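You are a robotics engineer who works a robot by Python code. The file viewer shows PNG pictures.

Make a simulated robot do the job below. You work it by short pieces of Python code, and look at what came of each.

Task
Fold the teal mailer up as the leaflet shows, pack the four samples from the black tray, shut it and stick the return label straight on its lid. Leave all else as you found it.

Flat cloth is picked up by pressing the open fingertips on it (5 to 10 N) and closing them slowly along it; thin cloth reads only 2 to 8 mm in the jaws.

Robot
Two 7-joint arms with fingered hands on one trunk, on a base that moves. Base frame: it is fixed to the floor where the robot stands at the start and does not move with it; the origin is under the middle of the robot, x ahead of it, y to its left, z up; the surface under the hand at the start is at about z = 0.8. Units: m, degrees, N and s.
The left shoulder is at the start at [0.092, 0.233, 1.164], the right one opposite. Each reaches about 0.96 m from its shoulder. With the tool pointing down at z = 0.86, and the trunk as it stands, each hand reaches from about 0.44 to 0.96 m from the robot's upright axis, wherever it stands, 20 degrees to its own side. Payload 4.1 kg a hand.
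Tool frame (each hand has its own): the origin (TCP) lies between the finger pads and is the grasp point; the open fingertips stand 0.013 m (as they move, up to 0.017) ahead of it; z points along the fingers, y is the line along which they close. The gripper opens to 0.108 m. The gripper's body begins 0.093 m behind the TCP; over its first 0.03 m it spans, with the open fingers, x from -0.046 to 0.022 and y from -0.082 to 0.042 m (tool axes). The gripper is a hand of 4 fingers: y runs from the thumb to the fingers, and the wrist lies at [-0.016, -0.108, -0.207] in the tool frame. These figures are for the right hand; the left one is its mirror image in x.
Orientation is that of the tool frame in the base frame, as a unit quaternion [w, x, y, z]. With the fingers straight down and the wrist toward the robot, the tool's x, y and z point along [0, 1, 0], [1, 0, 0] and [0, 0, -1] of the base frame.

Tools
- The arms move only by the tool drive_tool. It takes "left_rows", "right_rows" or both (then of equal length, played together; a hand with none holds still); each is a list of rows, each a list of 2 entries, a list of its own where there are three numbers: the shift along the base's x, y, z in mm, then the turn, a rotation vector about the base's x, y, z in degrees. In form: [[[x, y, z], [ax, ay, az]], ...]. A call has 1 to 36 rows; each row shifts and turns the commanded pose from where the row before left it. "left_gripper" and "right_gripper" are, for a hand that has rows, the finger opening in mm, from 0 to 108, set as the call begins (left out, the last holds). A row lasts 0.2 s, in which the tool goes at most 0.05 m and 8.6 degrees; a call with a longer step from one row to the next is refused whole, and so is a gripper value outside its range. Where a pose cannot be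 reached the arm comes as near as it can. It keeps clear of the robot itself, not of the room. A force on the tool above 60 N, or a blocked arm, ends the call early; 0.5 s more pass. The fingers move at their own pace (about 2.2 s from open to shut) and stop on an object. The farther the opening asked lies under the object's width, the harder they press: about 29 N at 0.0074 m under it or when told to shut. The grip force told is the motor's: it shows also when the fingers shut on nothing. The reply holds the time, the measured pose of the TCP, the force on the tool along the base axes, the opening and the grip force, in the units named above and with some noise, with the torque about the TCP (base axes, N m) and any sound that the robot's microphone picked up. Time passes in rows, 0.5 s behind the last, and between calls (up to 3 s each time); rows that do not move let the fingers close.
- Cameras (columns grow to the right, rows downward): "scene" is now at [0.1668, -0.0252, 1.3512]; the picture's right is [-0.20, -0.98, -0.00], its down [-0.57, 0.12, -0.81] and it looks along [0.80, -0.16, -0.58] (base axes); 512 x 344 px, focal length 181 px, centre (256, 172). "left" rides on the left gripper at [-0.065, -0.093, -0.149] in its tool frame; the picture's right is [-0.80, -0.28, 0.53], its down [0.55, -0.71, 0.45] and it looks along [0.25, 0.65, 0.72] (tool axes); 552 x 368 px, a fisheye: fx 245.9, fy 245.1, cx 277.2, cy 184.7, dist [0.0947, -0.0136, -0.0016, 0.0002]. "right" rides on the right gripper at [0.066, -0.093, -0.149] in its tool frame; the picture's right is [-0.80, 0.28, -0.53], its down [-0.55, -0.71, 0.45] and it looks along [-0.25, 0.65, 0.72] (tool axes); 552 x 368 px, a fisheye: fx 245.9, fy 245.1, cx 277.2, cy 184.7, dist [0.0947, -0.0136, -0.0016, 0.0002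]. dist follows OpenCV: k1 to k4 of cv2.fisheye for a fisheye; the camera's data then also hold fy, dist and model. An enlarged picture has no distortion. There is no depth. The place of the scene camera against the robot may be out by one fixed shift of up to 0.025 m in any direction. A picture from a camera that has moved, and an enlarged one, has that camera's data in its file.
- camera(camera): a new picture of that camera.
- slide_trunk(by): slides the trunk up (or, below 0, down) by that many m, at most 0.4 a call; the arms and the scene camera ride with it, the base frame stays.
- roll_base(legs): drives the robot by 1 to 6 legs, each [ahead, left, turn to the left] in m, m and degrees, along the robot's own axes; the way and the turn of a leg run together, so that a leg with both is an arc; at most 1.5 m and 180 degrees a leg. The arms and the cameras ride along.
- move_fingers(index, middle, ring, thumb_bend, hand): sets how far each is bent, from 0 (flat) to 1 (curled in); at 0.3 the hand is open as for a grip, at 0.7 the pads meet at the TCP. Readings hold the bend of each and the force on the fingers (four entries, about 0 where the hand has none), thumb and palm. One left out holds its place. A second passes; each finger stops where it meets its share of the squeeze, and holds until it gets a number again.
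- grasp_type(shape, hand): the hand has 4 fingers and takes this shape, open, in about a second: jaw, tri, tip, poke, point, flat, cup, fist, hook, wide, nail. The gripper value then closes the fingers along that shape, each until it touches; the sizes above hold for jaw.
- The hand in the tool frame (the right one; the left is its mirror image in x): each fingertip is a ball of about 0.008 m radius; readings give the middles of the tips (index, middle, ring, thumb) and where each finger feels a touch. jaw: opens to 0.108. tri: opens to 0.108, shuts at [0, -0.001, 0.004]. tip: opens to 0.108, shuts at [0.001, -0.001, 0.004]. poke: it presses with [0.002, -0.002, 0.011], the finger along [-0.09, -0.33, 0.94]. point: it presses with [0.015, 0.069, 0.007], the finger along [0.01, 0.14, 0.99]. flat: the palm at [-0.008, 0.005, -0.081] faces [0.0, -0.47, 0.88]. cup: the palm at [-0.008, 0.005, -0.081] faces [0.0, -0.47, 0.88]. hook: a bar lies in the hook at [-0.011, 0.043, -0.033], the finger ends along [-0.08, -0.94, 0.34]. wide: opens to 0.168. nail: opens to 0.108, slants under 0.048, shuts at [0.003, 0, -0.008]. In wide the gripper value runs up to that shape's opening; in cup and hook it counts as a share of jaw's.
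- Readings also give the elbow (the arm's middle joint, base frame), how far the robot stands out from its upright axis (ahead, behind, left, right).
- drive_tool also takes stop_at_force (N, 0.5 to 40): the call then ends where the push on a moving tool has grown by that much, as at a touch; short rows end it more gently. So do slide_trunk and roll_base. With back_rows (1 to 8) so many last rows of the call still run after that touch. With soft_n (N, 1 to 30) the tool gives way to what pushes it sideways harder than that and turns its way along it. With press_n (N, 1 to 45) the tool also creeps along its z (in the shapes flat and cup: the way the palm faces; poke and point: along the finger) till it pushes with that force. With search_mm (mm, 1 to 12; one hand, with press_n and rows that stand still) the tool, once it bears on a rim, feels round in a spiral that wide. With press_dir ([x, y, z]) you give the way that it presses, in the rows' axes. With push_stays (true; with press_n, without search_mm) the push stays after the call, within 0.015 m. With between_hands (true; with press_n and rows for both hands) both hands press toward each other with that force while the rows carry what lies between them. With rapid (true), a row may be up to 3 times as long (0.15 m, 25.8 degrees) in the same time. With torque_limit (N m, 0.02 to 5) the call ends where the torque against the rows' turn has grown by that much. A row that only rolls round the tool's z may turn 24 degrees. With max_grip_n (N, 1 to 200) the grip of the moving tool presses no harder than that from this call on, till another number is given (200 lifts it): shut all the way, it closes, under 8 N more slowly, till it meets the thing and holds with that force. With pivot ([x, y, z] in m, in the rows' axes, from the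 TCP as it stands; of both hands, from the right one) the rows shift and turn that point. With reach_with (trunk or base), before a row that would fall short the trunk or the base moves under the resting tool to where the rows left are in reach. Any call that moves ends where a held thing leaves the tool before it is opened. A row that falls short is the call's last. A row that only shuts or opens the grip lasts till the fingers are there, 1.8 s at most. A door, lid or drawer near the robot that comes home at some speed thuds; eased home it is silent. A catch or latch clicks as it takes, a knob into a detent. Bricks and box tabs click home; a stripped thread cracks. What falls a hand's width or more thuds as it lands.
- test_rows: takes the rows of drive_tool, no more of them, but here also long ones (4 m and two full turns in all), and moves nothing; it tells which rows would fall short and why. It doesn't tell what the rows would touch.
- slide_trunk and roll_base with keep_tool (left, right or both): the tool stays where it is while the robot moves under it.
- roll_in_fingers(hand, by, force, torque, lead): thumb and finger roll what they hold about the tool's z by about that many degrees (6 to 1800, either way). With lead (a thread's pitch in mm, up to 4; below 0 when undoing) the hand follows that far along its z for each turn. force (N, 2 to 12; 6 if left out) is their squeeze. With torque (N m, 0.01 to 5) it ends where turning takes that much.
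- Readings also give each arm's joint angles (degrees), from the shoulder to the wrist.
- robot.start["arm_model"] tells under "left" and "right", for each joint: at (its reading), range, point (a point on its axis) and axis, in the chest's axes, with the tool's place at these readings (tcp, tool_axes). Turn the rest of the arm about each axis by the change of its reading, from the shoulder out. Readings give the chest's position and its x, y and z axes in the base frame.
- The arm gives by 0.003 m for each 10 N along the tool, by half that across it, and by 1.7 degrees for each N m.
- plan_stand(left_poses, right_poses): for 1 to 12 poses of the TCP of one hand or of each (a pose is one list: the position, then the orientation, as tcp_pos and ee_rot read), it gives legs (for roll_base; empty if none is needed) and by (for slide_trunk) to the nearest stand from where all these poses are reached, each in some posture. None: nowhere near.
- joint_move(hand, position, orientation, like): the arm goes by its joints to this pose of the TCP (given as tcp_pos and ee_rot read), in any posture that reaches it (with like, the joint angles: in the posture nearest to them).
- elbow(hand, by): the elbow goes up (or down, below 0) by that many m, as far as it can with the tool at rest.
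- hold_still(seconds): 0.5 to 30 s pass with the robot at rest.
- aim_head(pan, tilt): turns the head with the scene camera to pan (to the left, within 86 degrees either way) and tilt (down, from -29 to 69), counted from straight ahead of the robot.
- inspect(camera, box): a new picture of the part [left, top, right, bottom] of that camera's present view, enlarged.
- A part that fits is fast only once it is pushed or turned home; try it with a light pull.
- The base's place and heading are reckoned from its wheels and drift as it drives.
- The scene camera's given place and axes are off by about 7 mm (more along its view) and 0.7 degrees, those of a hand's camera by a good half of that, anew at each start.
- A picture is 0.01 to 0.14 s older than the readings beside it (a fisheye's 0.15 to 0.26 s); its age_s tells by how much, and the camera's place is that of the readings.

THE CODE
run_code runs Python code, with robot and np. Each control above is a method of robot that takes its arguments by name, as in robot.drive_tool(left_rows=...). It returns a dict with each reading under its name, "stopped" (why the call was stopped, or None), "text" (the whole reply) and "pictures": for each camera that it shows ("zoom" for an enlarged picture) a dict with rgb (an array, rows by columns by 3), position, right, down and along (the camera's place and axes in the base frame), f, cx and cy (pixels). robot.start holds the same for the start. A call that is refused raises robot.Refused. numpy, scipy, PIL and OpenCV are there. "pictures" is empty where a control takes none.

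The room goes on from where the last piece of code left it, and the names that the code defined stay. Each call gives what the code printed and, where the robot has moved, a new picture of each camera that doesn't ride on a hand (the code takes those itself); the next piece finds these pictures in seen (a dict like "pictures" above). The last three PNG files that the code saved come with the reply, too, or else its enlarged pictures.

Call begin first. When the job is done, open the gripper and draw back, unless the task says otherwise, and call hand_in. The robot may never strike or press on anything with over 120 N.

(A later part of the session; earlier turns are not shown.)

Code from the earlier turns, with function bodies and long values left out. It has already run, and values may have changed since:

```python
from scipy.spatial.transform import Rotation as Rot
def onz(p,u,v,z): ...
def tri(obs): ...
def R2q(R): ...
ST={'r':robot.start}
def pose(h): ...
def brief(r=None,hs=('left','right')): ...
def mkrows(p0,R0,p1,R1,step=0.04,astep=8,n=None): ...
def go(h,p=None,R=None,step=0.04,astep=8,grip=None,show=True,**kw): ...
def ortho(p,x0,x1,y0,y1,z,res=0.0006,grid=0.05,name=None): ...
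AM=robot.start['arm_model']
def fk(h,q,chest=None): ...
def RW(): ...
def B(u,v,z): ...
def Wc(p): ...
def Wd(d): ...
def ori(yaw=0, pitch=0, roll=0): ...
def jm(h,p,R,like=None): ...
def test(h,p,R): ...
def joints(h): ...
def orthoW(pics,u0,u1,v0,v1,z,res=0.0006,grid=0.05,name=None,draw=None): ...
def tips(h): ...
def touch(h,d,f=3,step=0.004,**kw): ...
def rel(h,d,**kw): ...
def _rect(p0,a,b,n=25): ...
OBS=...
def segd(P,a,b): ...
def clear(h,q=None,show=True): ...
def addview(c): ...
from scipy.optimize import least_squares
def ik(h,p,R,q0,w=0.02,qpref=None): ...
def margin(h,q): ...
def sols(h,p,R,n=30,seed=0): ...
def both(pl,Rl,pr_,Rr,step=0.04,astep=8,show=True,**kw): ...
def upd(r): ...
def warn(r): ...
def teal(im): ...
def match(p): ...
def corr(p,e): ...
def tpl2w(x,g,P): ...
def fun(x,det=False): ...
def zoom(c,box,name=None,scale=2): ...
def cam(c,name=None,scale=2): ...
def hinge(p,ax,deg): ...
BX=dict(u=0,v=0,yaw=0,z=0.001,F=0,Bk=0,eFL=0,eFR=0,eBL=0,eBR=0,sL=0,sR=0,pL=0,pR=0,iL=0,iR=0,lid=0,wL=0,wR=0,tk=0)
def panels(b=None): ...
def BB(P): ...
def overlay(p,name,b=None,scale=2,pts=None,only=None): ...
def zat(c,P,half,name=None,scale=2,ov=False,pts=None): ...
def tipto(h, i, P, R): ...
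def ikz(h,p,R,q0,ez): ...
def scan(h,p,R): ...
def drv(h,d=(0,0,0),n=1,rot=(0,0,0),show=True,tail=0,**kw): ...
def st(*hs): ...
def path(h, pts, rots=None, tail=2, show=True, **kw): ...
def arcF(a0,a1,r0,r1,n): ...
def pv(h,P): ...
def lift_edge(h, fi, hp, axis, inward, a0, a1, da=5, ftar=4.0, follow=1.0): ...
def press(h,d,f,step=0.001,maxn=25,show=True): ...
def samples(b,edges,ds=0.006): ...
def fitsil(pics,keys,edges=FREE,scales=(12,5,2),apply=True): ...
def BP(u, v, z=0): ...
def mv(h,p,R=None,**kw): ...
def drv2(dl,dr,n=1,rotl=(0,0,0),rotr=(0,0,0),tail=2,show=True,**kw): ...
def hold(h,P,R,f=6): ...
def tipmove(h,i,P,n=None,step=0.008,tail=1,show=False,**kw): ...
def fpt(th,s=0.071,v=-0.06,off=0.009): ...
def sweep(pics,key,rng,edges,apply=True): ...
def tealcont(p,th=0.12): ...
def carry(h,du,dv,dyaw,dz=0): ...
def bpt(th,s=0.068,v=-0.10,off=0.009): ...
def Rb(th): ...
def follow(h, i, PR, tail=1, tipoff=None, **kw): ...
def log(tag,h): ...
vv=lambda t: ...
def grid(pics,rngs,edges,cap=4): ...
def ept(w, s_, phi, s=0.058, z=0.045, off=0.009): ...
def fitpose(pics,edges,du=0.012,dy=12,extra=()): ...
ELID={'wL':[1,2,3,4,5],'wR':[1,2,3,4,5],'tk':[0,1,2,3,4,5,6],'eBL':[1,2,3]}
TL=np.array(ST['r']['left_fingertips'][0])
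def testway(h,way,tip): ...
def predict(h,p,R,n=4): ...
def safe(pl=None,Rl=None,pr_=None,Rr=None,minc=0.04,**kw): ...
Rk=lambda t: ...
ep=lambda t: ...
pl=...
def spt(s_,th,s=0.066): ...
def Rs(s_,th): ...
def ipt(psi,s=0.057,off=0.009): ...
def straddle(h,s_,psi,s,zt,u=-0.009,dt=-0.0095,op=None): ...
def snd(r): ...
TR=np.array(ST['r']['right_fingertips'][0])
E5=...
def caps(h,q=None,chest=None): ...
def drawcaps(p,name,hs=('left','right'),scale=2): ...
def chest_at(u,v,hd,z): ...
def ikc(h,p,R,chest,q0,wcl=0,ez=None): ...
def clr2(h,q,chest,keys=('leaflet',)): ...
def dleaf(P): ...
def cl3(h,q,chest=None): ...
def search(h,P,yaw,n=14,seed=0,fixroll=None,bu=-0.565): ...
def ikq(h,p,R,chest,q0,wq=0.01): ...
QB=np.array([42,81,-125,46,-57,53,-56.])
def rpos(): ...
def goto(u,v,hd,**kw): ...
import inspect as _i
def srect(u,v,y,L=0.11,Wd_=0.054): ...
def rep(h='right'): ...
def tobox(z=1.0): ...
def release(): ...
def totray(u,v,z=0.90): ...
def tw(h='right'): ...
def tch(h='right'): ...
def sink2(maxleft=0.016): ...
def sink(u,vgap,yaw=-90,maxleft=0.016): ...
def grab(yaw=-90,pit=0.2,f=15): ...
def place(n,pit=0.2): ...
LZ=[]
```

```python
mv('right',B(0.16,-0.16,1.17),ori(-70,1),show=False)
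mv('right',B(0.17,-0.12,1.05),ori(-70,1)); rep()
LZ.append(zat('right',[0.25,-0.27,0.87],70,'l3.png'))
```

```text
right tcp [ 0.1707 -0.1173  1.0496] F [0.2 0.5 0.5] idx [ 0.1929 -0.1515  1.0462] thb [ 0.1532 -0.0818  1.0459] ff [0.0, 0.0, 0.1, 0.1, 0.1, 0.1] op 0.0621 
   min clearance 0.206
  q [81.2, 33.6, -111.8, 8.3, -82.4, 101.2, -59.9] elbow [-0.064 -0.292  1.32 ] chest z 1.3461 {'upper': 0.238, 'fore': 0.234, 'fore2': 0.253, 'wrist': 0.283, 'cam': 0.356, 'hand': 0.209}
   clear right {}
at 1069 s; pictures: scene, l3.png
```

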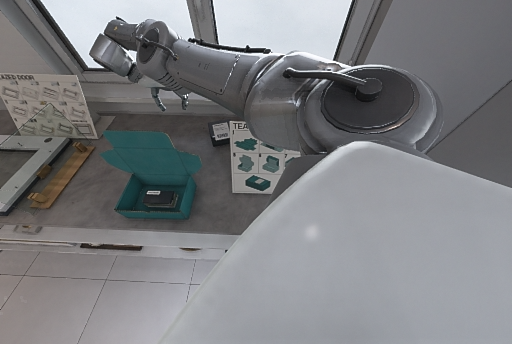

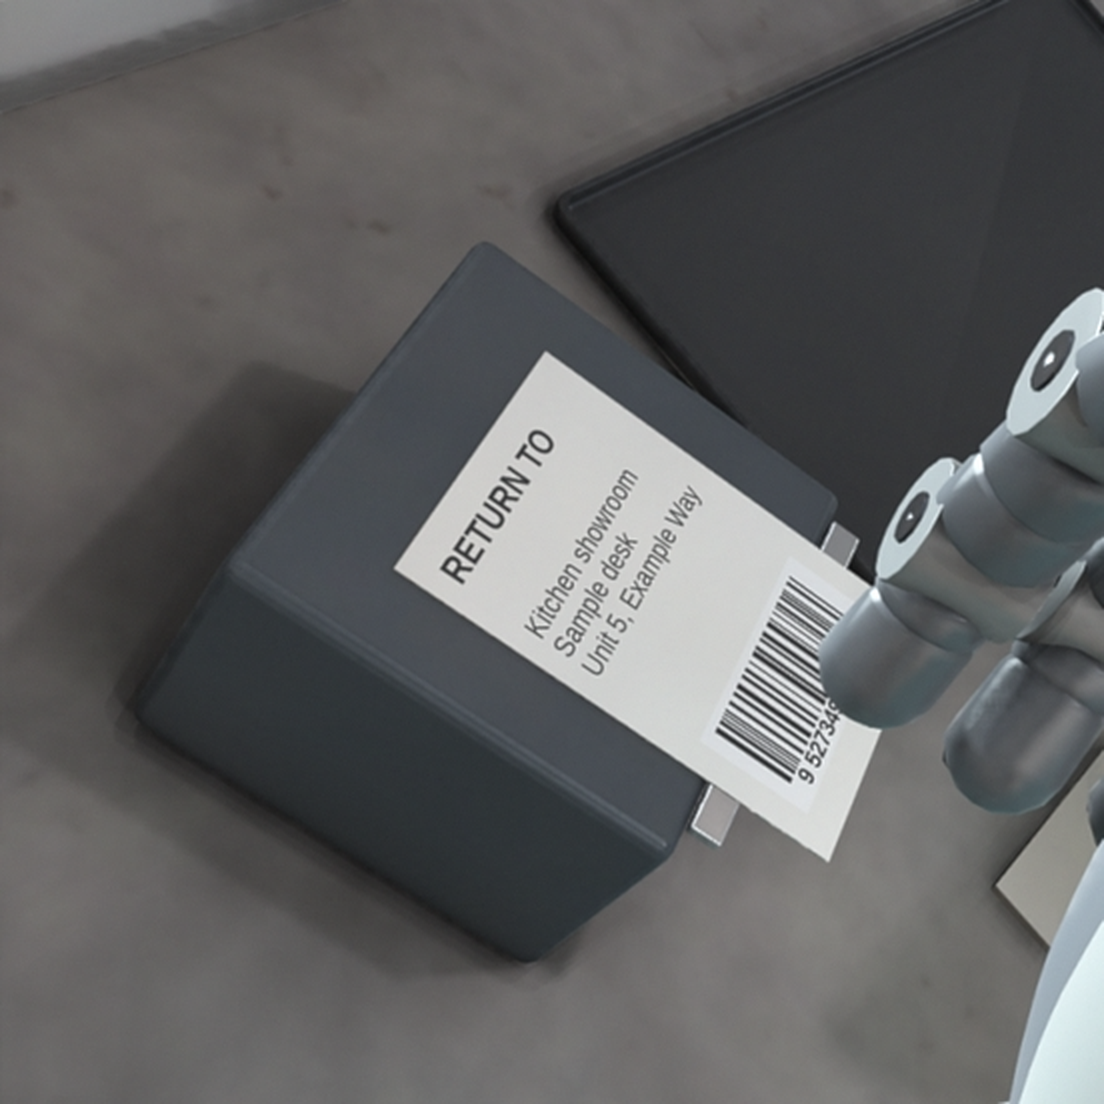

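```python
a,s,b=LZ
obs={'TL':[(a,489,604),(b,394,569),(s,314,277)],'TR':[(a,618,297),(b,545,351),(s,655,214)],'BL':[(a,942,605),(b,829,862),(s,393,634)],
     'barL':[(a,845,654),(b,718,846),(s,320,568)],'barR':[(a,941,293),(b,859,540)],'dTL':[(a,312,706),(b,228,572),(s,208,228)],'dBL':[(a,799,694),(b,668,852),(s,275,548)],'dTR':[(a,545,216),(b,483,242),(s,722,135)],'dBR':[(a,920,263),(b,838,498)]}
LAB={}
for k,o in obs.items():
    X,e=tri([(p,u/2,v/2) for p,u,v in o]); X2,e2=tri([(p,u/2,v/2) for p,u,v in o[:2]]); LAB[k]=Wc(X); print(k,Wc(X).round(4),np.round(e,4),Wc(X2).round(4),np.round(e2,4))
zl=np.mean([LAB[k][2] for k in ('TL','TR','BL')])
for k,(u,v) in {'TL':(489,604),'TR':(618,297),'BR':(1005,337),'BL':(942,605)}.items(): print(k,Wc(onz(a,u/2,v/2,zl)).round(4))
print('L',np.linalg.norm(LAB['TL']-LAB['BL']),'W',np.linalg.norm(LAB['TL']-LAB['TR']),'yaw',np.degrees(np.arctan2(*(LAB['TL']-LAB['BL'])[[1,0]])))
mv('right',B(0.15,-0.16,1.19),ori(-70,1)); rep()
```

```text
TL [ 0.2675 -0.2253  0.8743] [0.001  0.002  0.0024] [ 0.268  -0.2254  0.8774] [0.0003 0.0003]
TR [ 0.2921 -0.2971  0.8746] [0.0008 0.002  0.0023] [ 0.2924 -0.2966  0.8779] [0.0002 0.0002]
BL [ 0.1595 -0.2619  0.8737] [0.0013 0.0023 0.0026] [ 0.1609 -0.2617  0.8775] [0.0007 0.0007]
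barL [ 0.1786 -0.243   0.8726] [0.0008 0.0021 0.0024] [ 0.1798 -0.2429  0.876 ] [0.0002 0.0002]
barR [ 0.2117 -0.3364  0.8766] [0.0005 0.0005] [ 0.2117 -0.3364  0.8766] [0.0005 0.0005]
dTL [ 0.2859 -0.1973  0.8713] [0.0013 0.0018 0.0022] [ 0.2863 -0.1976  0.874 ] [0.0007 0.0007]
dBL [ 0.1847 -0.232   0.8723] [0.0009 0.0025 0.0024] [ 0.1859 -0.2315  0.877 ] [0. 0.]
dTR [ 0.3238 -0.3077  0.8717] [0.0008 0.0019 0.0024] [ 0.3239 -0.3073  0.8747] [0.0002 0.0002]
dBR [ 0.2232 -0.3418  0.8754] [0.0004 0.0004] [ 0.2232 -0.3418  0.8754] [0.0004 0.0004]
TL [ 0.2685 -0.2252  0.8742]
TR [ 0.293  -0.297   0.8742]
BR [ 0.1853 -0.3338  0.8742]
BL [ 0.1609 -0.2617  0.8742]
L 0.11407586587686558 W 0.07591280157159261 yaw 18.740375004928623
right tcp [ 0.1469 -0.1642  1.1917] F [ 0.3 -0.2  1.1] idx [ 0.1689 -0.1985  1.1882] thb [ 0.1295 -0.1286  1.1881] ff [0.0, 0.0, 0.0, 0.0, 0.1, 0.0] op 0.0621 
   min clearance 0.206
  q [98.7, 54.7, -113.7, 46.8, -81.0, 107.6, -44.9] elbow [-0.004 -0.38   1.462] chest z 1.3445 {'upper': 0.345, 'fore': 0.343, 'fore2': 0.36, 'wrist': 0.328, 'cam': 0.395, 'hand': 0.222}
   clear right {}
at 1071 s; pictures: scene
```

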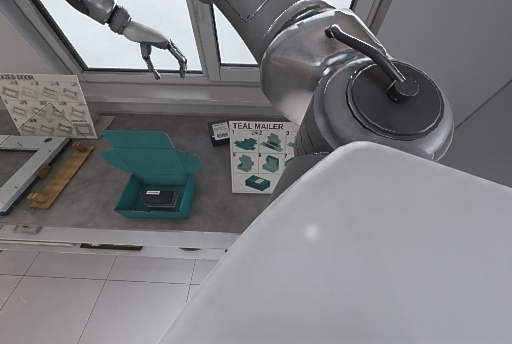

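```python
mv('right',B(-0.02,-0.2,1.23),ori(-30,0),show=False)
mv('right',B(-0.17,-0.16,1.22),ori(25,0)); rep()
goto(-0.85,-0.08,0)
upd(robot.aim_head(pan=0,tilt=45)); st(); joints('left'); joints('right')
print(TL,TR,E5,ELID)
```

```text
right tcp [-0.1714 -0.16    1.2199] F [-0.3 -0.   0. ] idx [-0.1392 -0.1351  1.2158] thb [-0.2054 -0.1803  1.2169] ff [0.1, 0.0, 0.0, 0.1, 0.0, 0.0] op 0.0621 
   min clearance 0.233
  q [115.3, 59.5, -101.5, 118.6, -100.2, 85.9, -61.9] elbow [-0.027 -0.416  1.567] chest z 1.3471 {'upper': 0.417, 'fore': 0.444, 'fore2': 0.458, 'wrist': 0.41, 'cam': 0.484, 'hand': 0.327}
   clear right {}
robot at [-0.845 -0.086 -1.236] None
left tcp [-0.2624  0.2878  1.1797] F [-0.3 -0.9 -0.4] idx [-0.2399  0.2693  1.176 ] thb [-0.288   0.3006  1.1767] ff [0.0, 0.1, 0.0, 0.0, 0.0, 0.0] op 0.0407 
right tcp [-0.3141 -0.268   1.2187] F [-0.   0.3 -0.2] idx [-0.2776 -0.2861  1.2145] thb [-0.3473 -0.2464  1.2158] ff [0.0, 0.1, 0.0, 0.0, 0.0, 0.0] op 0.0621 
   left q [108.4, 97.6, -121.2, 127.8, 71.9, -33.0, 39.6] elbow [-0.649  0.499  1.495] wrist [-0.361  0.344  1.387]
   right q [115.3, 59.5, -101.5, 118.6, -100.2, 85.9, -61.9] elbow [-0.482 -0.506  1.565] wrist [-0.411 -0.211  1.428]
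[-0.0149  0.0683  0.0004] [0.015  0.0675 0.0008] {'F': [0, 1, 2, 3], 'sL': [0], 'sR': [0], 'pR': [1, 3], 'pL': [1, 3], 'wR': [1, 2, 3, 4, 5], 'wL': [1, 2, 3, 4, 5], 'tk': [0, 1, 2, 3, 4, 5, 6], 'Bk': [3]} {'wL': [1, 2, 3, 4, 5], 'wR': [1, 2, 3, 4, 5], 'tk': [0, 1, 2, 3, 4, 5, 6], 'eBL': [1, 2, 3]}
at 1083 s; pictures: scene
```

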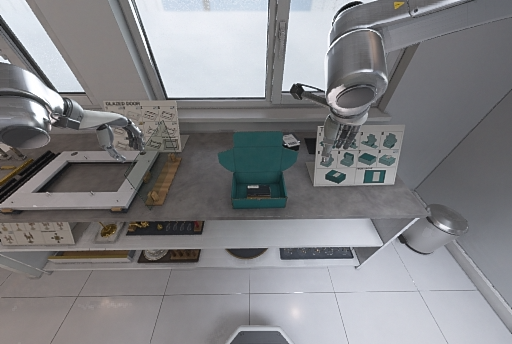

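```python
print(ST['r']['chest position'])
mv('right',B(-0.36,-0.25,1.22),ori(0),show=False)
zoom('scene',[305,115,415,195],'lf.png',scale=2.5)
ps=zat('scene',[-0.1,-0.08,0.92],60,'z.png',ov=True)
pr=cam('right','r.png')
```

```text
[-0.2192, -0.19, 1.3458]
at 1085 s; pictures: scene, lf.png, z.png, r.png
```

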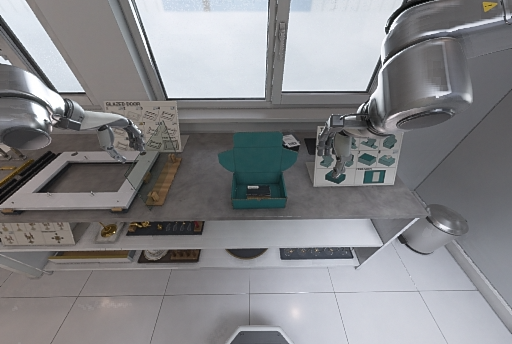

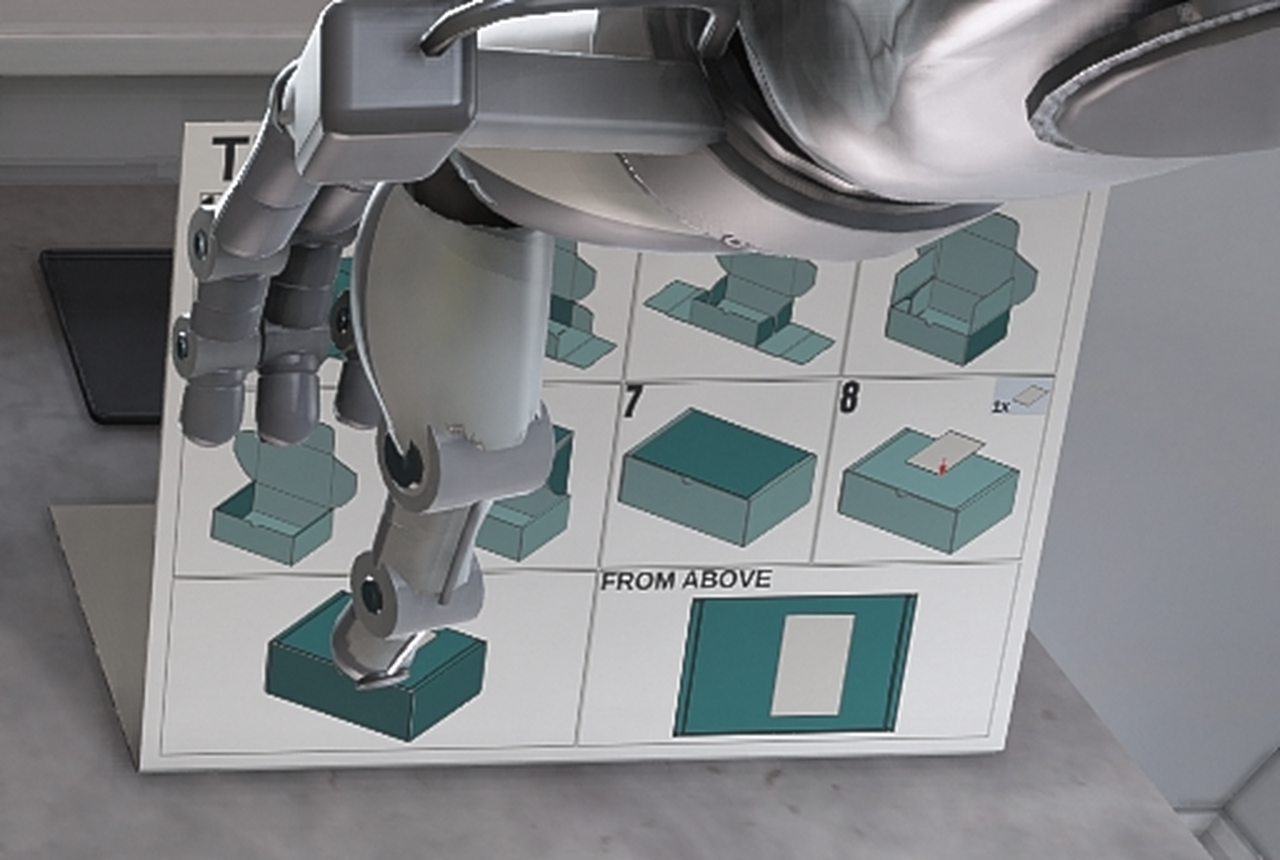

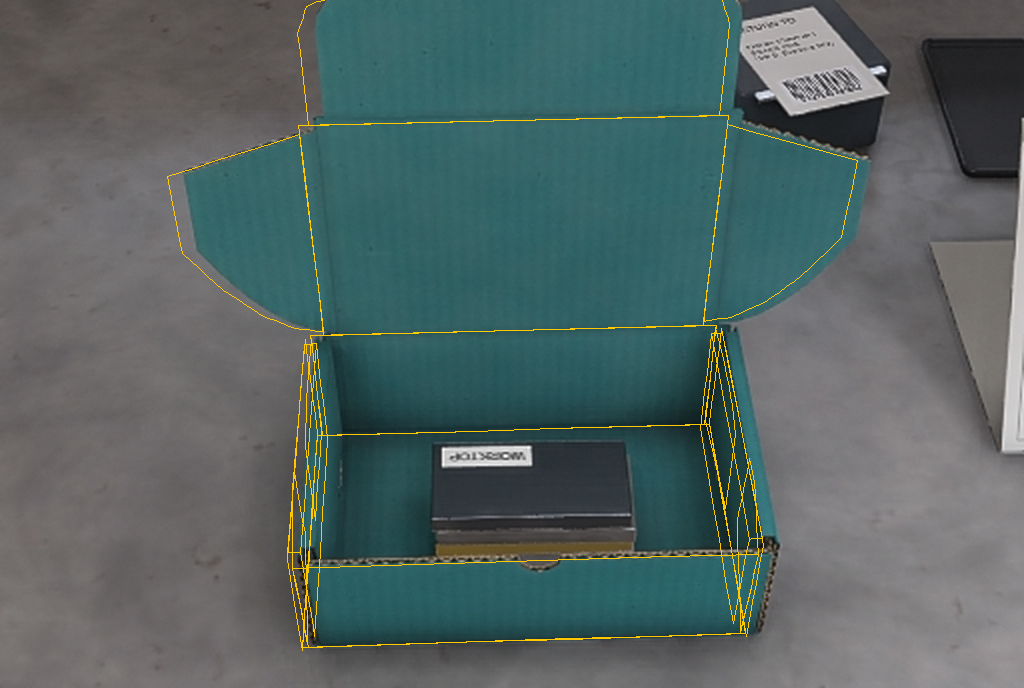

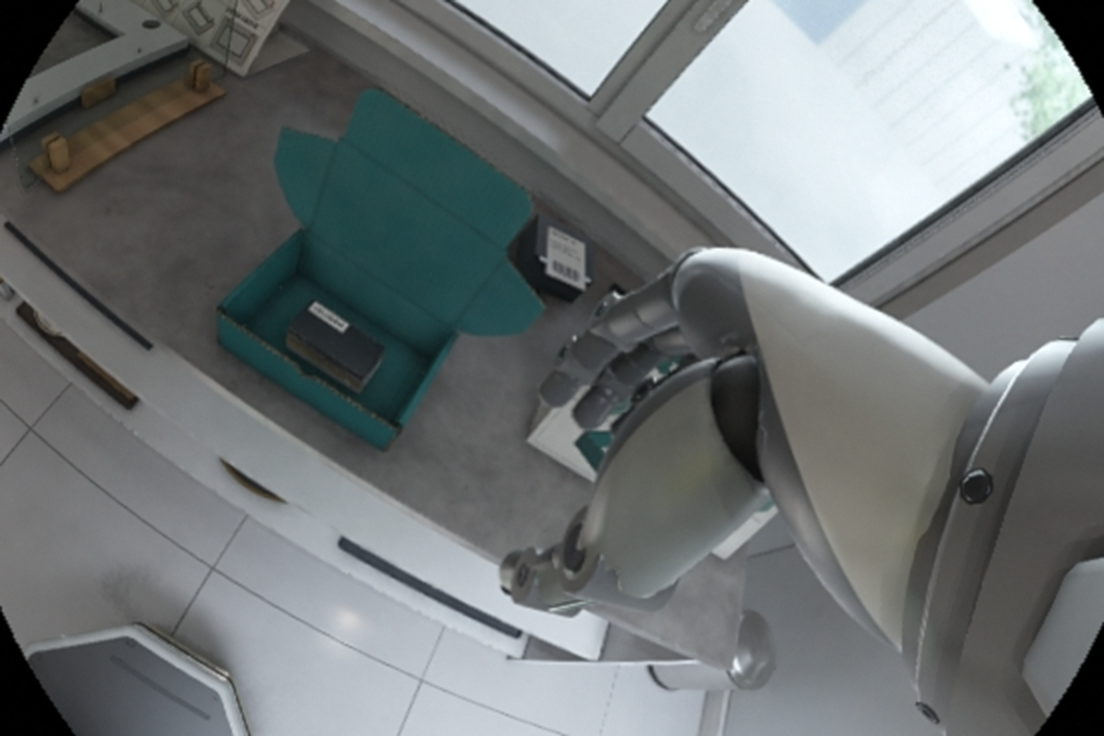

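```python
mv('left',B(-0.36,0.16,1.2),ori(-20),show=False)
upd(robot.slide_trunk(by=-0.10,keep_tool='both'))
upd(robot.grasp_type(shape='point',hand='left')); upd(robot.grasp_type(shape='point',hand='right'))
st(); joints('left'); joints('right'); print(ST['r']['chest position'],ST['r']['left_fingertips'],ST['r']['right_fingertips'])
ps=zat('scene',[-0.1,-0.08,0.92],75); pl=cam('left'); pr=cam('right')
fitpose([ps,pl,pr],E5,du=0.012,dy=2,extra=['F','Bk','lid'])
overlay(ps,'z.png'); overlay(pl,'l.png'); overlay(pr,'r.png')
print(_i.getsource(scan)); print(QB)
```

```text
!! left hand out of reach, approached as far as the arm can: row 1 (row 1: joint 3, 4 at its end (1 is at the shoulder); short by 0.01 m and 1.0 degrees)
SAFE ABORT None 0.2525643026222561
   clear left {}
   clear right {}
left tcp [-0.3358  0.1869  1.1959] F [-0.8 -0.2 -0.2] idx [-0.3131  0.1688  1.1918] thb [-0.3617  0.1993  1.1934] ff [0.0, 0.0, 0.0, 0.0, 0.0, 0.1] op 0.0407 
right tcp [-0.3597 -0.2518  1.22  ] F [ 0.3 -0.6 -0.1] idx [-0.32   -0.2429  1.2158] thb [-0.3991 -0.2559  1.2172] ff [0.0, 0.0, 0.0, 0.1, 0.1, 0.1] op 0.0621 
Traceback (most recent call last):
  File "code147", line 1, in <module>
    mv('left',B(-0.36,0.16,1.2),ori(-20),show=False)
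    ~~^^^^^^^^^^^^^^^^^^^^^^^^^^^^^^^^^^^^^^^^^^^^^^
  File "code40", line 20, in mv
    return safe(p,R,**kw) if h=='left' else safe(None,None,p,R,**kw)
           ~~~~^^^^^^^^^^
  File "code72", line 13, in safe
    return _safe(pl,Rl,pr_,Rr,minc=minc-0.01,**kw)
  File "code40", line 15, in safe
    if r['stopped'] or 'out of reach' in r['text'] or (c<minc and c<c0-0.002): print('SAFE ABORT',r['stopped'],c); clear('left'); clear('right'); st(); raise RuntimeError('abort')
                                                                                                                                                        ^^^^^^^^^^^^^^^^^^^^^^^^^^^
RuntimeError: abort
at 1088 s; pictures: scene
```

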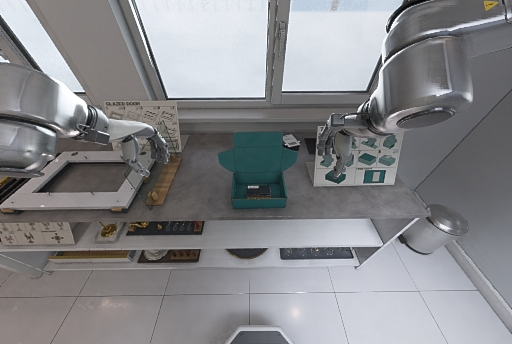

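```python
upd(robot.grasp_type(shape='point',hand='left')); upd(robot.grasp_type(shape='point',hand='right'))
st(); joints('left'); joints('right'); print(ST['r']['chest position'],ST['r']['left_fingertips'],ST['r']['right_fingertips'])
ps=zat('scene',[-0.1,-0.08,0.92],75); pl=cam('left'); pr=cam('right')
fitpose([ps,pl,pr],E5,du=0.012,dy=2,extra=['F','Bk','lid'])
overlay(ps,'z.png'); overlay(pl,'l.png'); overlay(pr,'r.png')
print(QB, AM['left']['range'])
```

```text
left tcp [-0.336   0.1867  1.196 ] F [-0.1  0.3  0. ] idx [-0.2782  0.1482  1.1953] thb [-0.307   0.1638  1.2249] ff [0.0, 0.0, 0.0, 0.0, 0.0, 0.1] op 0.1034 
right tcp [-0.36   -0.2521  1.2202] F [ 0.2 -0.6  0.4] idx [-0.2909 -0.2374  1.2209] thb [-0.3238 -0.2404  1.2488] ff [0.0, 0.1, 0.0, 0.0, 0.0, 0.1] op 0.0 
   left q [131.7, 92.2, -146.1, 144.3, 50.0, -35.9, 71.7] elbow [-0.641  0.477  1.544] wrist [-0.432  0.245  1.405]
   right q [114.4, 71.4, -98.6, 131.6, -106.8, 66.7, -91.3] elbow [-0.533 -0.566  1.558] wrist [-0.471 -0.265  1.431]
[-0.2199, -0.1882, 1.3469] [[-0.0154, 0.0677, 0.0], [0.0107, -0.0073, -0.0599], [0.0266, -0.0094, -0.0682], [-0.0114, 0.0348, -0.0292]] [[0.0149, 0.069, -0.001], [-0.0109, -0.0086, -0.0536], [-0.0279, -0.0107, -0.0637], [0.0119, 0.036, -0.0287]]
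[(0.89, (-0.1318, -0.09140000000000001, 0.3633666666666665)), (0.9, (-0.1278, -0.09140000000000001, 0.3633666666666665)), (0.91, (-0.1278, -0.09140000000000001, 0.6967)), (0.91, (-0.1318, -0.09140000000000001, 0.030033333333333245))]
{'u': -0.1314, 'v': -0.0908, 'yaw': 0.2782, 'F': 85.3654, 'Bk': 86.1116, 'lid': 3.0692} inliers 0.91
[  42.   81. -125.   46.  -57.   53.  -56.] [[-66.0, 170.0], [-23.0, 147.0], [-147.0, 147.0], [2.0, 144.0], [-164.0, 164.0], [-115.0, 115.0], [-172.0, 172.0]]
at 1091 s; pictures: scene, z.png, l.png, r.png
```

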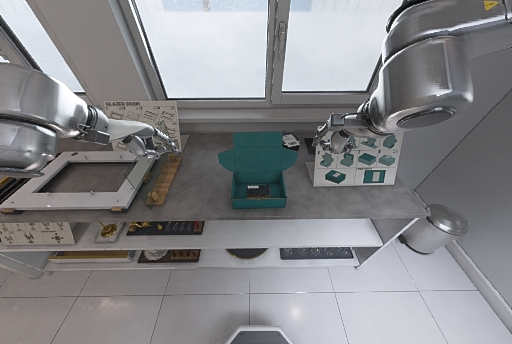

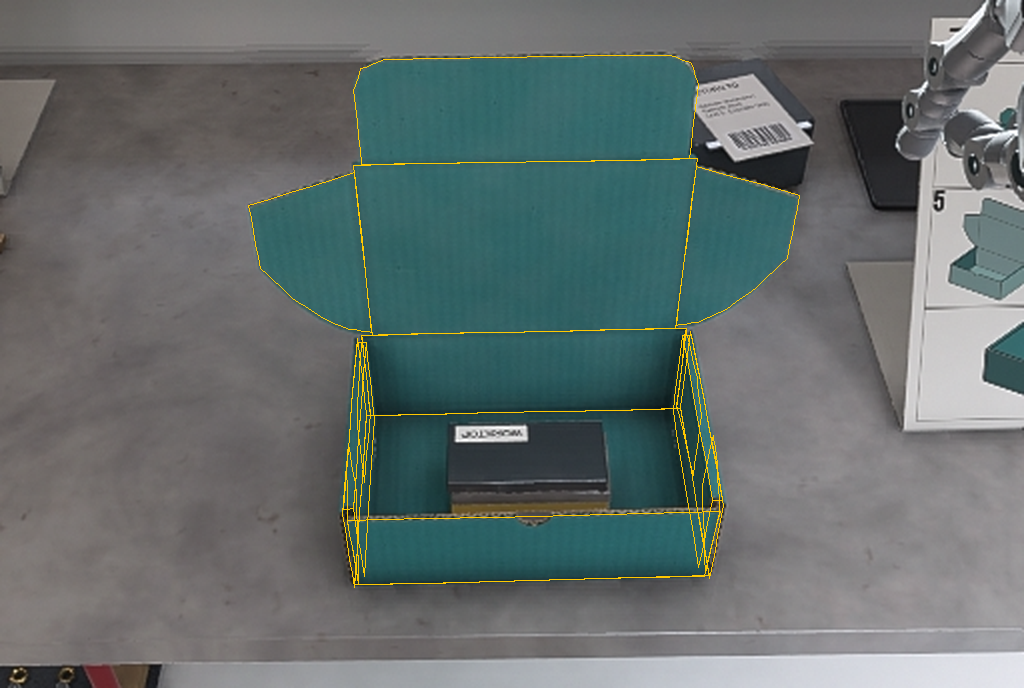

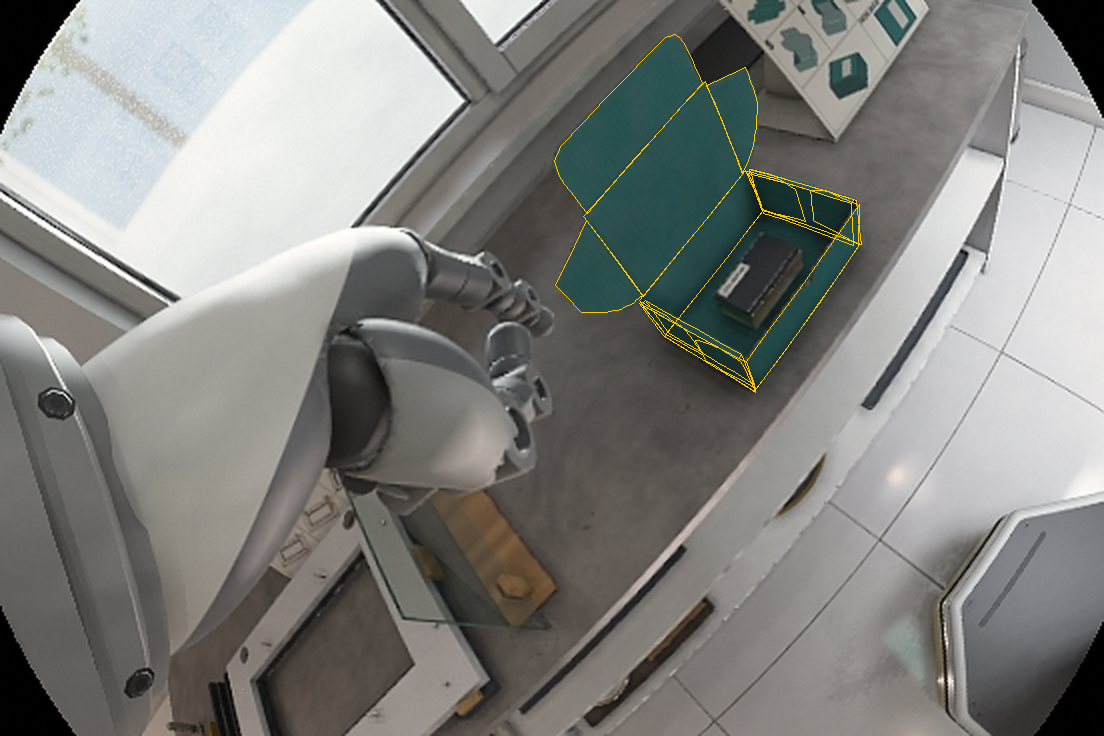

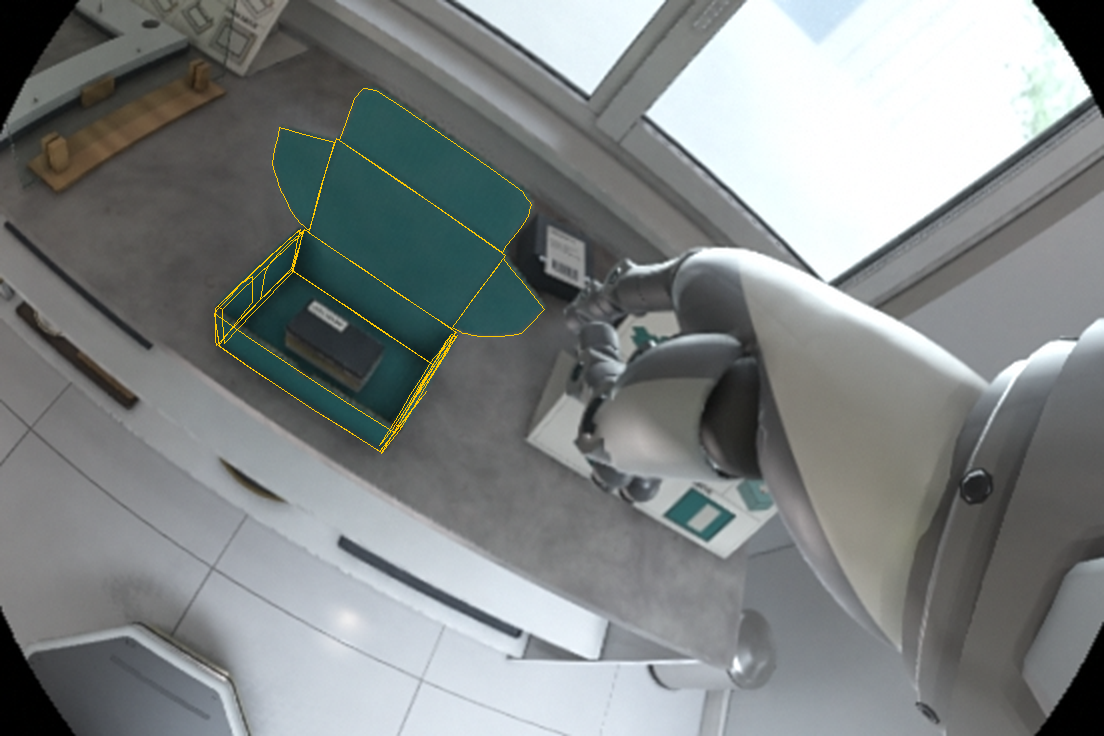

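```python
def axR(y,z):
    z=np.array(z,float); z/=np.linalg.norm(z); y=np.array(y,float); y-=z*(y@z); y/=np.linalg.norm(y)
    return RW()*Rot.from_matrix(np.stack([np.cross(y,z),y,z],1))
def dirv(yaw,el=0): 
    a,e=np.radians([yaw,el]); return np.array([np.cos(a)*np.cos(e),np.sin(a)*np.cos(e),np.sin(e)])
def clr2(h,q,chest):
    return min(segd(P,a,b)-r for P in OBS.values() for nm,a,b,r in caps(h,q,chest))
def ikc(h,p,R,chest,q0,wq=0.01,mg=20):
    lo,hi=np.array(AM[h]['range']).T; Rm=R.as_matrix(); q0=np.array(q0,float)
    def f(q):
        t,T,pts,_=fk(h,q,chest)
        return np.r_[(t-p)*1000,Rot.from_matrix(T@Rm.T).as_rotvec(degrees=True)*3,wq*(q-q0),0.1*np.maximum(0,mg-np.minimum(q-lo,hi-q))]
    s=least_squares(f,np.clip(q0,lo+1,hi-1),bounds=(lo,hi),max_nfev=50); return s.x,np.linalg.norm(f(s.x)[:6])
def fam(h,p,R,chest,n=14,seed=0):
    lo,hi=np.array(AM[h]['range']).T; rg=np.random.default_rng(seed); out=[]
    for i in range(n):
        q,e=ikc(h,p,R,chest,lo+(hi-lo)*(0.15+0.7*rg.random(7)),wq=0.002)
        if e<1.5 and not any(np.abs(q-o).max()<25 for o in out): out.append(q)
    for q in out:
        pts=fk(h,q,chest)[2]; print('  ',h,q.round(0),'marg',np.minimum(q-lo,hi-q).min().round(0),'elbow',Wc(pts[3]).round(2),'wr',Wc(pts[5]).round(2),'clr',round(clr2(h,q,chest),3))
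    return out
RBS=axR(dirv(48),dirv(-42))
ch=chest_at(-0.845,-0.086,0,1.22)
print('backstop'); fam('left',BB([-0.08,-0.09,0.985])-RBS.apply(TL),RBS,ch)
print('push0'); R=ori(80); fam('right',BB([-0.04,-0.09,1.09])-R.apply(TR),R,ch)
print('wingL'); R=axR([1,0,0],dirv(-90,-25)); fam('left',BB([-0.10,0.07,0.98]),R,ch)
print('wingR'); R=axR([1,0,0],dirv(90,-25)); fam('right',BB([-0.10,-0.25,0.98]),R,ch);
```

```text
backstop
   left [ 44.  21. -56. 100. 144.  66. -12.] marg 20.0 elbow [-0.48  0.23  0.97] wr [-0.35 -0.08  0.95] clr 0.247
   left [ 18.  -9. -25.  80. -72. -29. 160.] marg 12.0 elbow [-0.63  0.07  0.87] wr [-0.35 -0.08  0.95] clr 0.249
   left [  61.   25.  -96.   86.  -32.  -78. -152.] marg 20.0 elbow [-0.42  0.23  1.06] wr [-0.35 -0.08  0.95] clr 0.201
   left [ 20.  -3. -21.  99. 142.  36. -52.] marg 20.0 elbow [-0.62  0.11  0.87] wr [-0.35 -0.08  0.95] clr 0.249
push0
   right [  96.   25. -128.   20.    1.   75.   98.] marg 18.0 elbow [-0.37 -0.34  1.28] wr [-0.04 -0.27  1.3 ] clr 0.166
   right [ 93.   5.  46.  21.   6. -97. -70.] marg 18.0 elbow [-0.38 -0.25  1.26] wr [-0.04 -0.27  1.3 ] clr 0.186
   right [ 104.   15. -143.   13. -163.  -78.  -73.] marg 1.0 elbow [-0.38 -0.26  1.3 ] wr [-0.04 -0.27  1.3 ] clr 0.186
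   right [ 82.  15. -12.  39.  64. -94. -52.] marg 21.0 elbow [-0.37 -0.31  1.21] wr [-0.04 -0.27  1.3 ] clr 0.186
wingL
   left [ 72.  61. -98.  94.  76.  13.  85.] marg 49.0 elbow [-0.47  0.41  1.22] wr [-0.21  0.26  1.05] clr 0.05
   left [  34.   31.  -10.   68.  -90.   52. -165.] marg 7.0 elbow [-0.53  0.32  0.97] wr [-0.21  0.26  1.05] clr 0.044
   left [ 95.  -4. 128.  75. -27. -95. -39.] marg 19.0 elbow [-0.39  0.03  1.22] wr [-0.21  0.26  1.05] clr 0.05
   left [ 53.  57. -73.  80.  -5.  15. 152.] marg 20.0 elbow [-0.5   0.42  1.12] wr [-0.21  0.26  1.05] clr 0.05
   left [  85.   57. -109.   73. -138.  -25.  -48.] marg 26.0 elbow [-0.44  0.37  1.27] wr [-0.21  0.26  1.05] clr 0.05
   left [ 33.  32. -13.  92.  73. -51.  44.] marg 52.0 elbow [-0.54  0.33  0.97] wr [-0.21  0.26  1.05] clr 0.05
wingR
   right [  74.   62. -102.   93.   73.   16.   88.] marg 45.0 elbow [-0.47 -0.58  1.23] wr [-0.21 -0.44  1.05] clr 0.082
   right [  34.   31.   -8.   67.  -90.   53. -167.] marg 5.0 elbow [-0.53 -0.49  0.97] wr [-0.21 -0.44  1.05] clr 0.082
   right [ 94.  -3. 127.  74. -27. -96. -39.] marg 19.0 elbow [-0.38 -0.21  1.22] wr [-0.21 -0.44  1.05] clr 0.082
   right [ 53.  58. -72.  79.  -5.  17. 152.] marg 20.0 elbow [-0.5  -0.59  1.12] wr [-0.21 -0.44  1.05] clr 0.082
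   right [  84.   57. -110.   72. -139.  -26.  -48.] marg 25.0 elbow [-0.44 -0.54  1.27] wr [-0.21 -0.44  1.05] clr 0.082
   right [ 32.  31. -11.  92.  74. -53.  42.] marg 52.0 elbow [-0.54 -0.49  0.97] wr [-0.21 -0.44  1.05] clr 0.082
at 1091 s; pictures: none, as the robot has not moved
```

```python
RBS=axR(dirv(36),dirv(-54))
print('backstop'); fam('left',BB([-0.08,-0.09,0.985])-RBS.apply(TL),RBS,ch)
R=ori(50,-10); print('push0'); fam('right',BB([-0.04,-0.09,1.09])-R.apply(TR),R,ch)
R=ori(50,5,0); print('push1'); fam('right',BB([-0.14,-0.09,1.02])-R.apply(TR),R,ch)
print('pre'); fam('left',BB([-0.24,0.0,1.16])-RBS.apply(TL),RBS,None);
```

```text
backstop
   left [ 46.  30. -59. 103. 149.  54.  -7.] marg 15.0 elbow [-0.48  0.28  1.  ] wr [-0.34 -0.03  0.95] clr 0.218
   left [  14.  -14.   -0.   89. -149.   17. -133.] marg 9.0 elbow [-0.66  0.05  0.87] wr [-0.34 -0.03  0.95] clr 0.265
   left [ 18.  -3. -27.  86. -48. -20. 143.] marg 20.0 elbow [-0.63  0.11  0.86] wr [-0.34 -0.03  0.95] clr 0.265
   left [  57.   32.  -91.   88.  -43.  -61. -150.] marg 22.0 elbow [-0.44  0.28  1.05] wr [-0.34 -0.03  0.95] clr 0.187
push0
   right [ 110.   35. -127.   51.  -22.   50.  142.] marg 20.0 elbow [-0.4  -0.37  1.38] wr [-0.1  -0.22  1.33] clr 0.214
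   right [115.  -9. 128.  44. -84. -78. -61.] marg 14.0 elbow [-0.43 -0.13  1.33] wr [-0.1  -0.21  1.33] clr 0.214
   right [ 99.  37. -99.  46. -52.  60. 152.] marg 20.0 elbow [-0.39 -0.39  1.33] wr [-0.1  -0.22  1.33] clr 0.214
   right [  76.   20.  -12.   46. -132.   94.  151.] marg 21.0 elbow [-0.37 -0.35  1.18] wr [-0.1  -0.22  1.33] clr 0.214
   right [ 74.  21. -28.  68.  59. -95.  -5.] marg 20.0 elbow [-0.38 -0.35  1.17] wr [-0.1  -0.21  1.33] clr 0.214
   right [ 92.  38. -73.  70.  96. -67.   2.] marg 48.0 elbow [-0.38 -0.41  1.3 ] wr [-0.1  -0.21  1.33] clr 0.214
push1
   right [ 108.   51. -127.   92.  -31.   10.  145.] marg 20.0 elbow [-0.43 -0.47  1.38] wr [-0.24 -0.26  1.21] clr 0.24
   right [121. -23. 136.  88. -59. -79. -96.] marg 0.0 elbow [-0.48 -0.05  1.32] wr [-0.24 -0.26  1.21] clr 0.24
   right [  46.   13.    2.   90. -139.   97.  155.] marg 17.0 elbow [-0.46 -0.37  0.99] wr [-0.24 -0.26  1.21] clr 0.24
   right [ 47.  26. -26. 107.  52. -86.   6.] marg 29.0 elbow [-0.46 -0.44  1.02] wr [-0.24 -0.26  1.21] clr 0.24
   right [ 69.  52. -65. 110.  67. -52.  26.] marg 34.0 elbow [-0.44 -0.54  1.19] wr [-0.24 -0.26  1.21] clr 0.24
pre
   left [ 39.  50. -65. 140. 149.  74.  -8.] marg 4.0 elbow [-0.52  0.4   1.17] wr [-0.5   0.06  1.13] clr 0.253
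   left [  -9.   -9.   -3.  126. -149.   34. -126.] marg 14.0 elbow [-0.8   0.1   0.97] wr [-0.5   0.06  1.13] clr 0.339
   left [  2.  19. -40. 124. -42. -39. 142.] marg 20.0 elbow [-0.73  0.26  0.98] wr [-0.5   0.06  1.13] clr 0.372
   left [  61.   50. -108.  125.  -46.  -87. -152.] marg 19.0 elbow [-0.45  0.37  1.24] wr [-0.5   0.06  1.13] clr 0.22
at 1091 s; pictures: none, as the robot has not moved
```

```python
def boxpts(b=None,res=0.012):
    out=[]
    for k,poly in panels(b).items():
        c=poly.mean(0)
        for i in range(len(poly)):
            a,bb=poly[i],poly[(i+1)%len(poly)]; n=int(max(np.linalg.norm(a-bb),np.linalg.norm(a-c))/res)+2
            for s in np.linspace(0,1,n):
                for t in np.linspace(0,1,n): out.append(c+(a+(bb-a)*s-c)*t)
    out=np.array(out); return np.unique((out/0.004).round(),axis=0)*0.004
def jcheck(h,p,R,like,do=False,minb=0.05):
    q0=np.array(ST['r'][h+'_joint angles']); q1,e=ik(h,p,R,np.array(like,float)); Bp=boxpts(); m=[]
    for k in np.linspace(0,1,9):
        q=q0+(q1-q0)*k; t=Wc(fk(h,q)[0]); cs=caps(h,q)
        m.append((min(min(segd(Bp,a,b)-r for n,a,b,r in cs),np.linalg.norm(Bp-t,axis=1).min()-0.08),clear(h,q,False),t[2]))
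    m=np.array(m); print(h,q1.round(0),round(e,1),'box',m[:,0].min().round(3),'obs',m[:,1].min().round(3),'zmin',m[:,2].min().round(3))
    if do and m[:,0].min()>minb and m[:,1].min()>0.07 and e<2: jm(h,p,R,like=list(map(float,q1)))
R=ori(30,0); jcheck('right',BB([-0.16,-0.2,1.27])-R.apply(TR),R,[92,45,-80,90,80,-55,20],do=True)
jcheck('left',BB([-0.20,0.02,1.14])-RBS.apply(TL),RBS,[45,48,-65,125,145,65,-8],do=True)
```

```text
right [ 90.  70. -76. 120.  78. -58.  46.] 0.0 box 0.16 obs 0.345 zmin 1.224
t 1095.5 stopped: None
  right pos [0.3817, -0.4327, 1.2705] q [0.0, 0.555, 0.832, -0.001] F [0.1, 0.2, -0.4] open 0.1036 grip 0.0
  joints [91.4, 70.1, -76.7, 121.3, 77.9, -58.2, 47.2] elbow W [-0.505 -0.59   1.467]
left [ 39.  52. -64. 133. 148.  66.  -3.] 0.0 box 0.128 obs 0.24 zmin 1.125
t 1098.9 stopped: None
  left pos [0.3667, -0.2011, 1.1252] q [0.607, 0.359, 0.61, -0.361] F [0.4, -0.3, -0.1] open 0.1034 grip 0.0
  joints [38.3, 52.6, -62.5, 133.6, 148.6, 65.8, -4.0] elbow W [-0.537  0.411  1.171]
at 1099 s; pictures: scene
```

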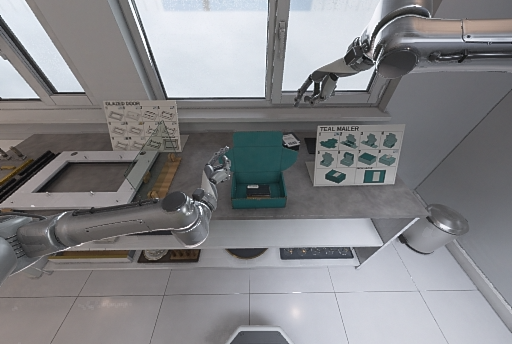

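```python
upd(robot.slide_trunk(by=-0.12,keep_tool='right')); st(); joints('left'); joints('right')
def hingeP(): return np.array([0.076+0.081*np.cos(np.radians(BX['Bk'])),0.001+0.081*np.sin(np.radians(BX['Bk']))])
def LP(phi,s,n,v=0,H=None):  # lid frame -> W ; phi from closed, n toward inner side
    H=hingeP() if H is None else H; a=np.radians(phi)
    return BP(H[0]-s*np.cos(a)-n*np.sin(a),v,H[1]+s*np.sin(a)-n*np.cos(a))
def TP(phi,th,a,n,v=0,H=None):  # point on tuck: a from crease, n toward inner side
    t=np.radians(th); return LP(phi,0.15+a*np.cos(t)-n*np.sin(t),a*np.sin(t)+n*np.cos(t),v,H)
def tgo(h,P,R,**kw): return mv(h,BB(P)-R.apply(TL if h=='left' else TR),R,**kw)
TL=np.array(ST['r']['left_fingertips'][0]); TR=np.array(ST['r']['right_fingertips'][0]); print(TL,TR)
tgo('left',LP(80,0.105,0.05,0.003),RBS,show=False); tgo('left',LP(80,0.105,0.0095,0.003),RBS); joints('left')
RP=ori(50,-10)
tgo('right',TP(91,0,0.14,-0.028,-0.003),RP,show=False); tgo('right',TP(91,0,0.062,-0.028,-0.003),RP); joints('right')
zat('scene',[-0.1,-0.08,0.99],75,'z.png'); cam('left','l.png'); cam('right','r.png');
```

```text
left tcp [-0.255  -0.0206  1.0056] F [-0.2 -0.1  0.2] idx [-0.2005  0.0186  1.0212] thb [-0.244   0.0235  1.0169] ff [0.0, 0.0, 0.1, 0.0, 0.1, 0.1] op 0.1034 
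right tcp [-0.2107 -0.2471  1.2707] F [-0.2 -0.6  0.1] idx [-0.1608 -0.2008  1.2707] thb [-0.1866 -0.2199  1.2993] ff [0.0, 0.0, 0.0, 0.0, 0.0, 0.0] op 0.1036 
   left q [38.3, 52.5, -62.6, 133.5, 148.4, 65.9, -4.0] elbow [-0.534  0.414  1.05 ] wrist [-0.467  0.085  0.99 ]
   right q [102.0, 69.6, -70.3, 112.6, 93.6, -68.2, 39.3] elbow [-0.51  -0.572  1.397] wrist [-0.3   -0.313  1.479]
[-0.0158  0.0671  0.0004] [ 0.015   0.0664 -0.0001]
left tcp [-0.1322 -0.1273  0.9678] F [-1.  -0.1  0.1] idx [-0.0777 -0.0882  0.9837] thb [-0.1213 -0.0833  0.9793] ff [0.0, 0.1, 0.0, 0.0, 0.0, 0.0] op 0.1034 
   min clearance 0.2
   left q [47.7, 32.8, -63.3, 103.8, 148.2, 56.9, -2.9] elbow [-0.46   0.291  1.022] wrist [-0.344 -0.022  0.953]
right tcp [-0.0482 -0.1542  1.105 ] F [0.2 1.3 0.3] idx [-0.0177 -0.0945  1.0937] thb [-0.032  -0.1171  1.1273] ff [0.1, 0.0, 0.1, 0.1, 0.0, 0.1] op 0.1036 
   min clearance 0.205
   right q [93.5, 34.0, -73.1, 62.9, 98.0, -67.6, -3.3] elbow [-0.38  -0.391  1.302] wrist [-0.085 -0.217  1.331]
at 1109 s; pictures: scene, z.png, l.png, r.png
```

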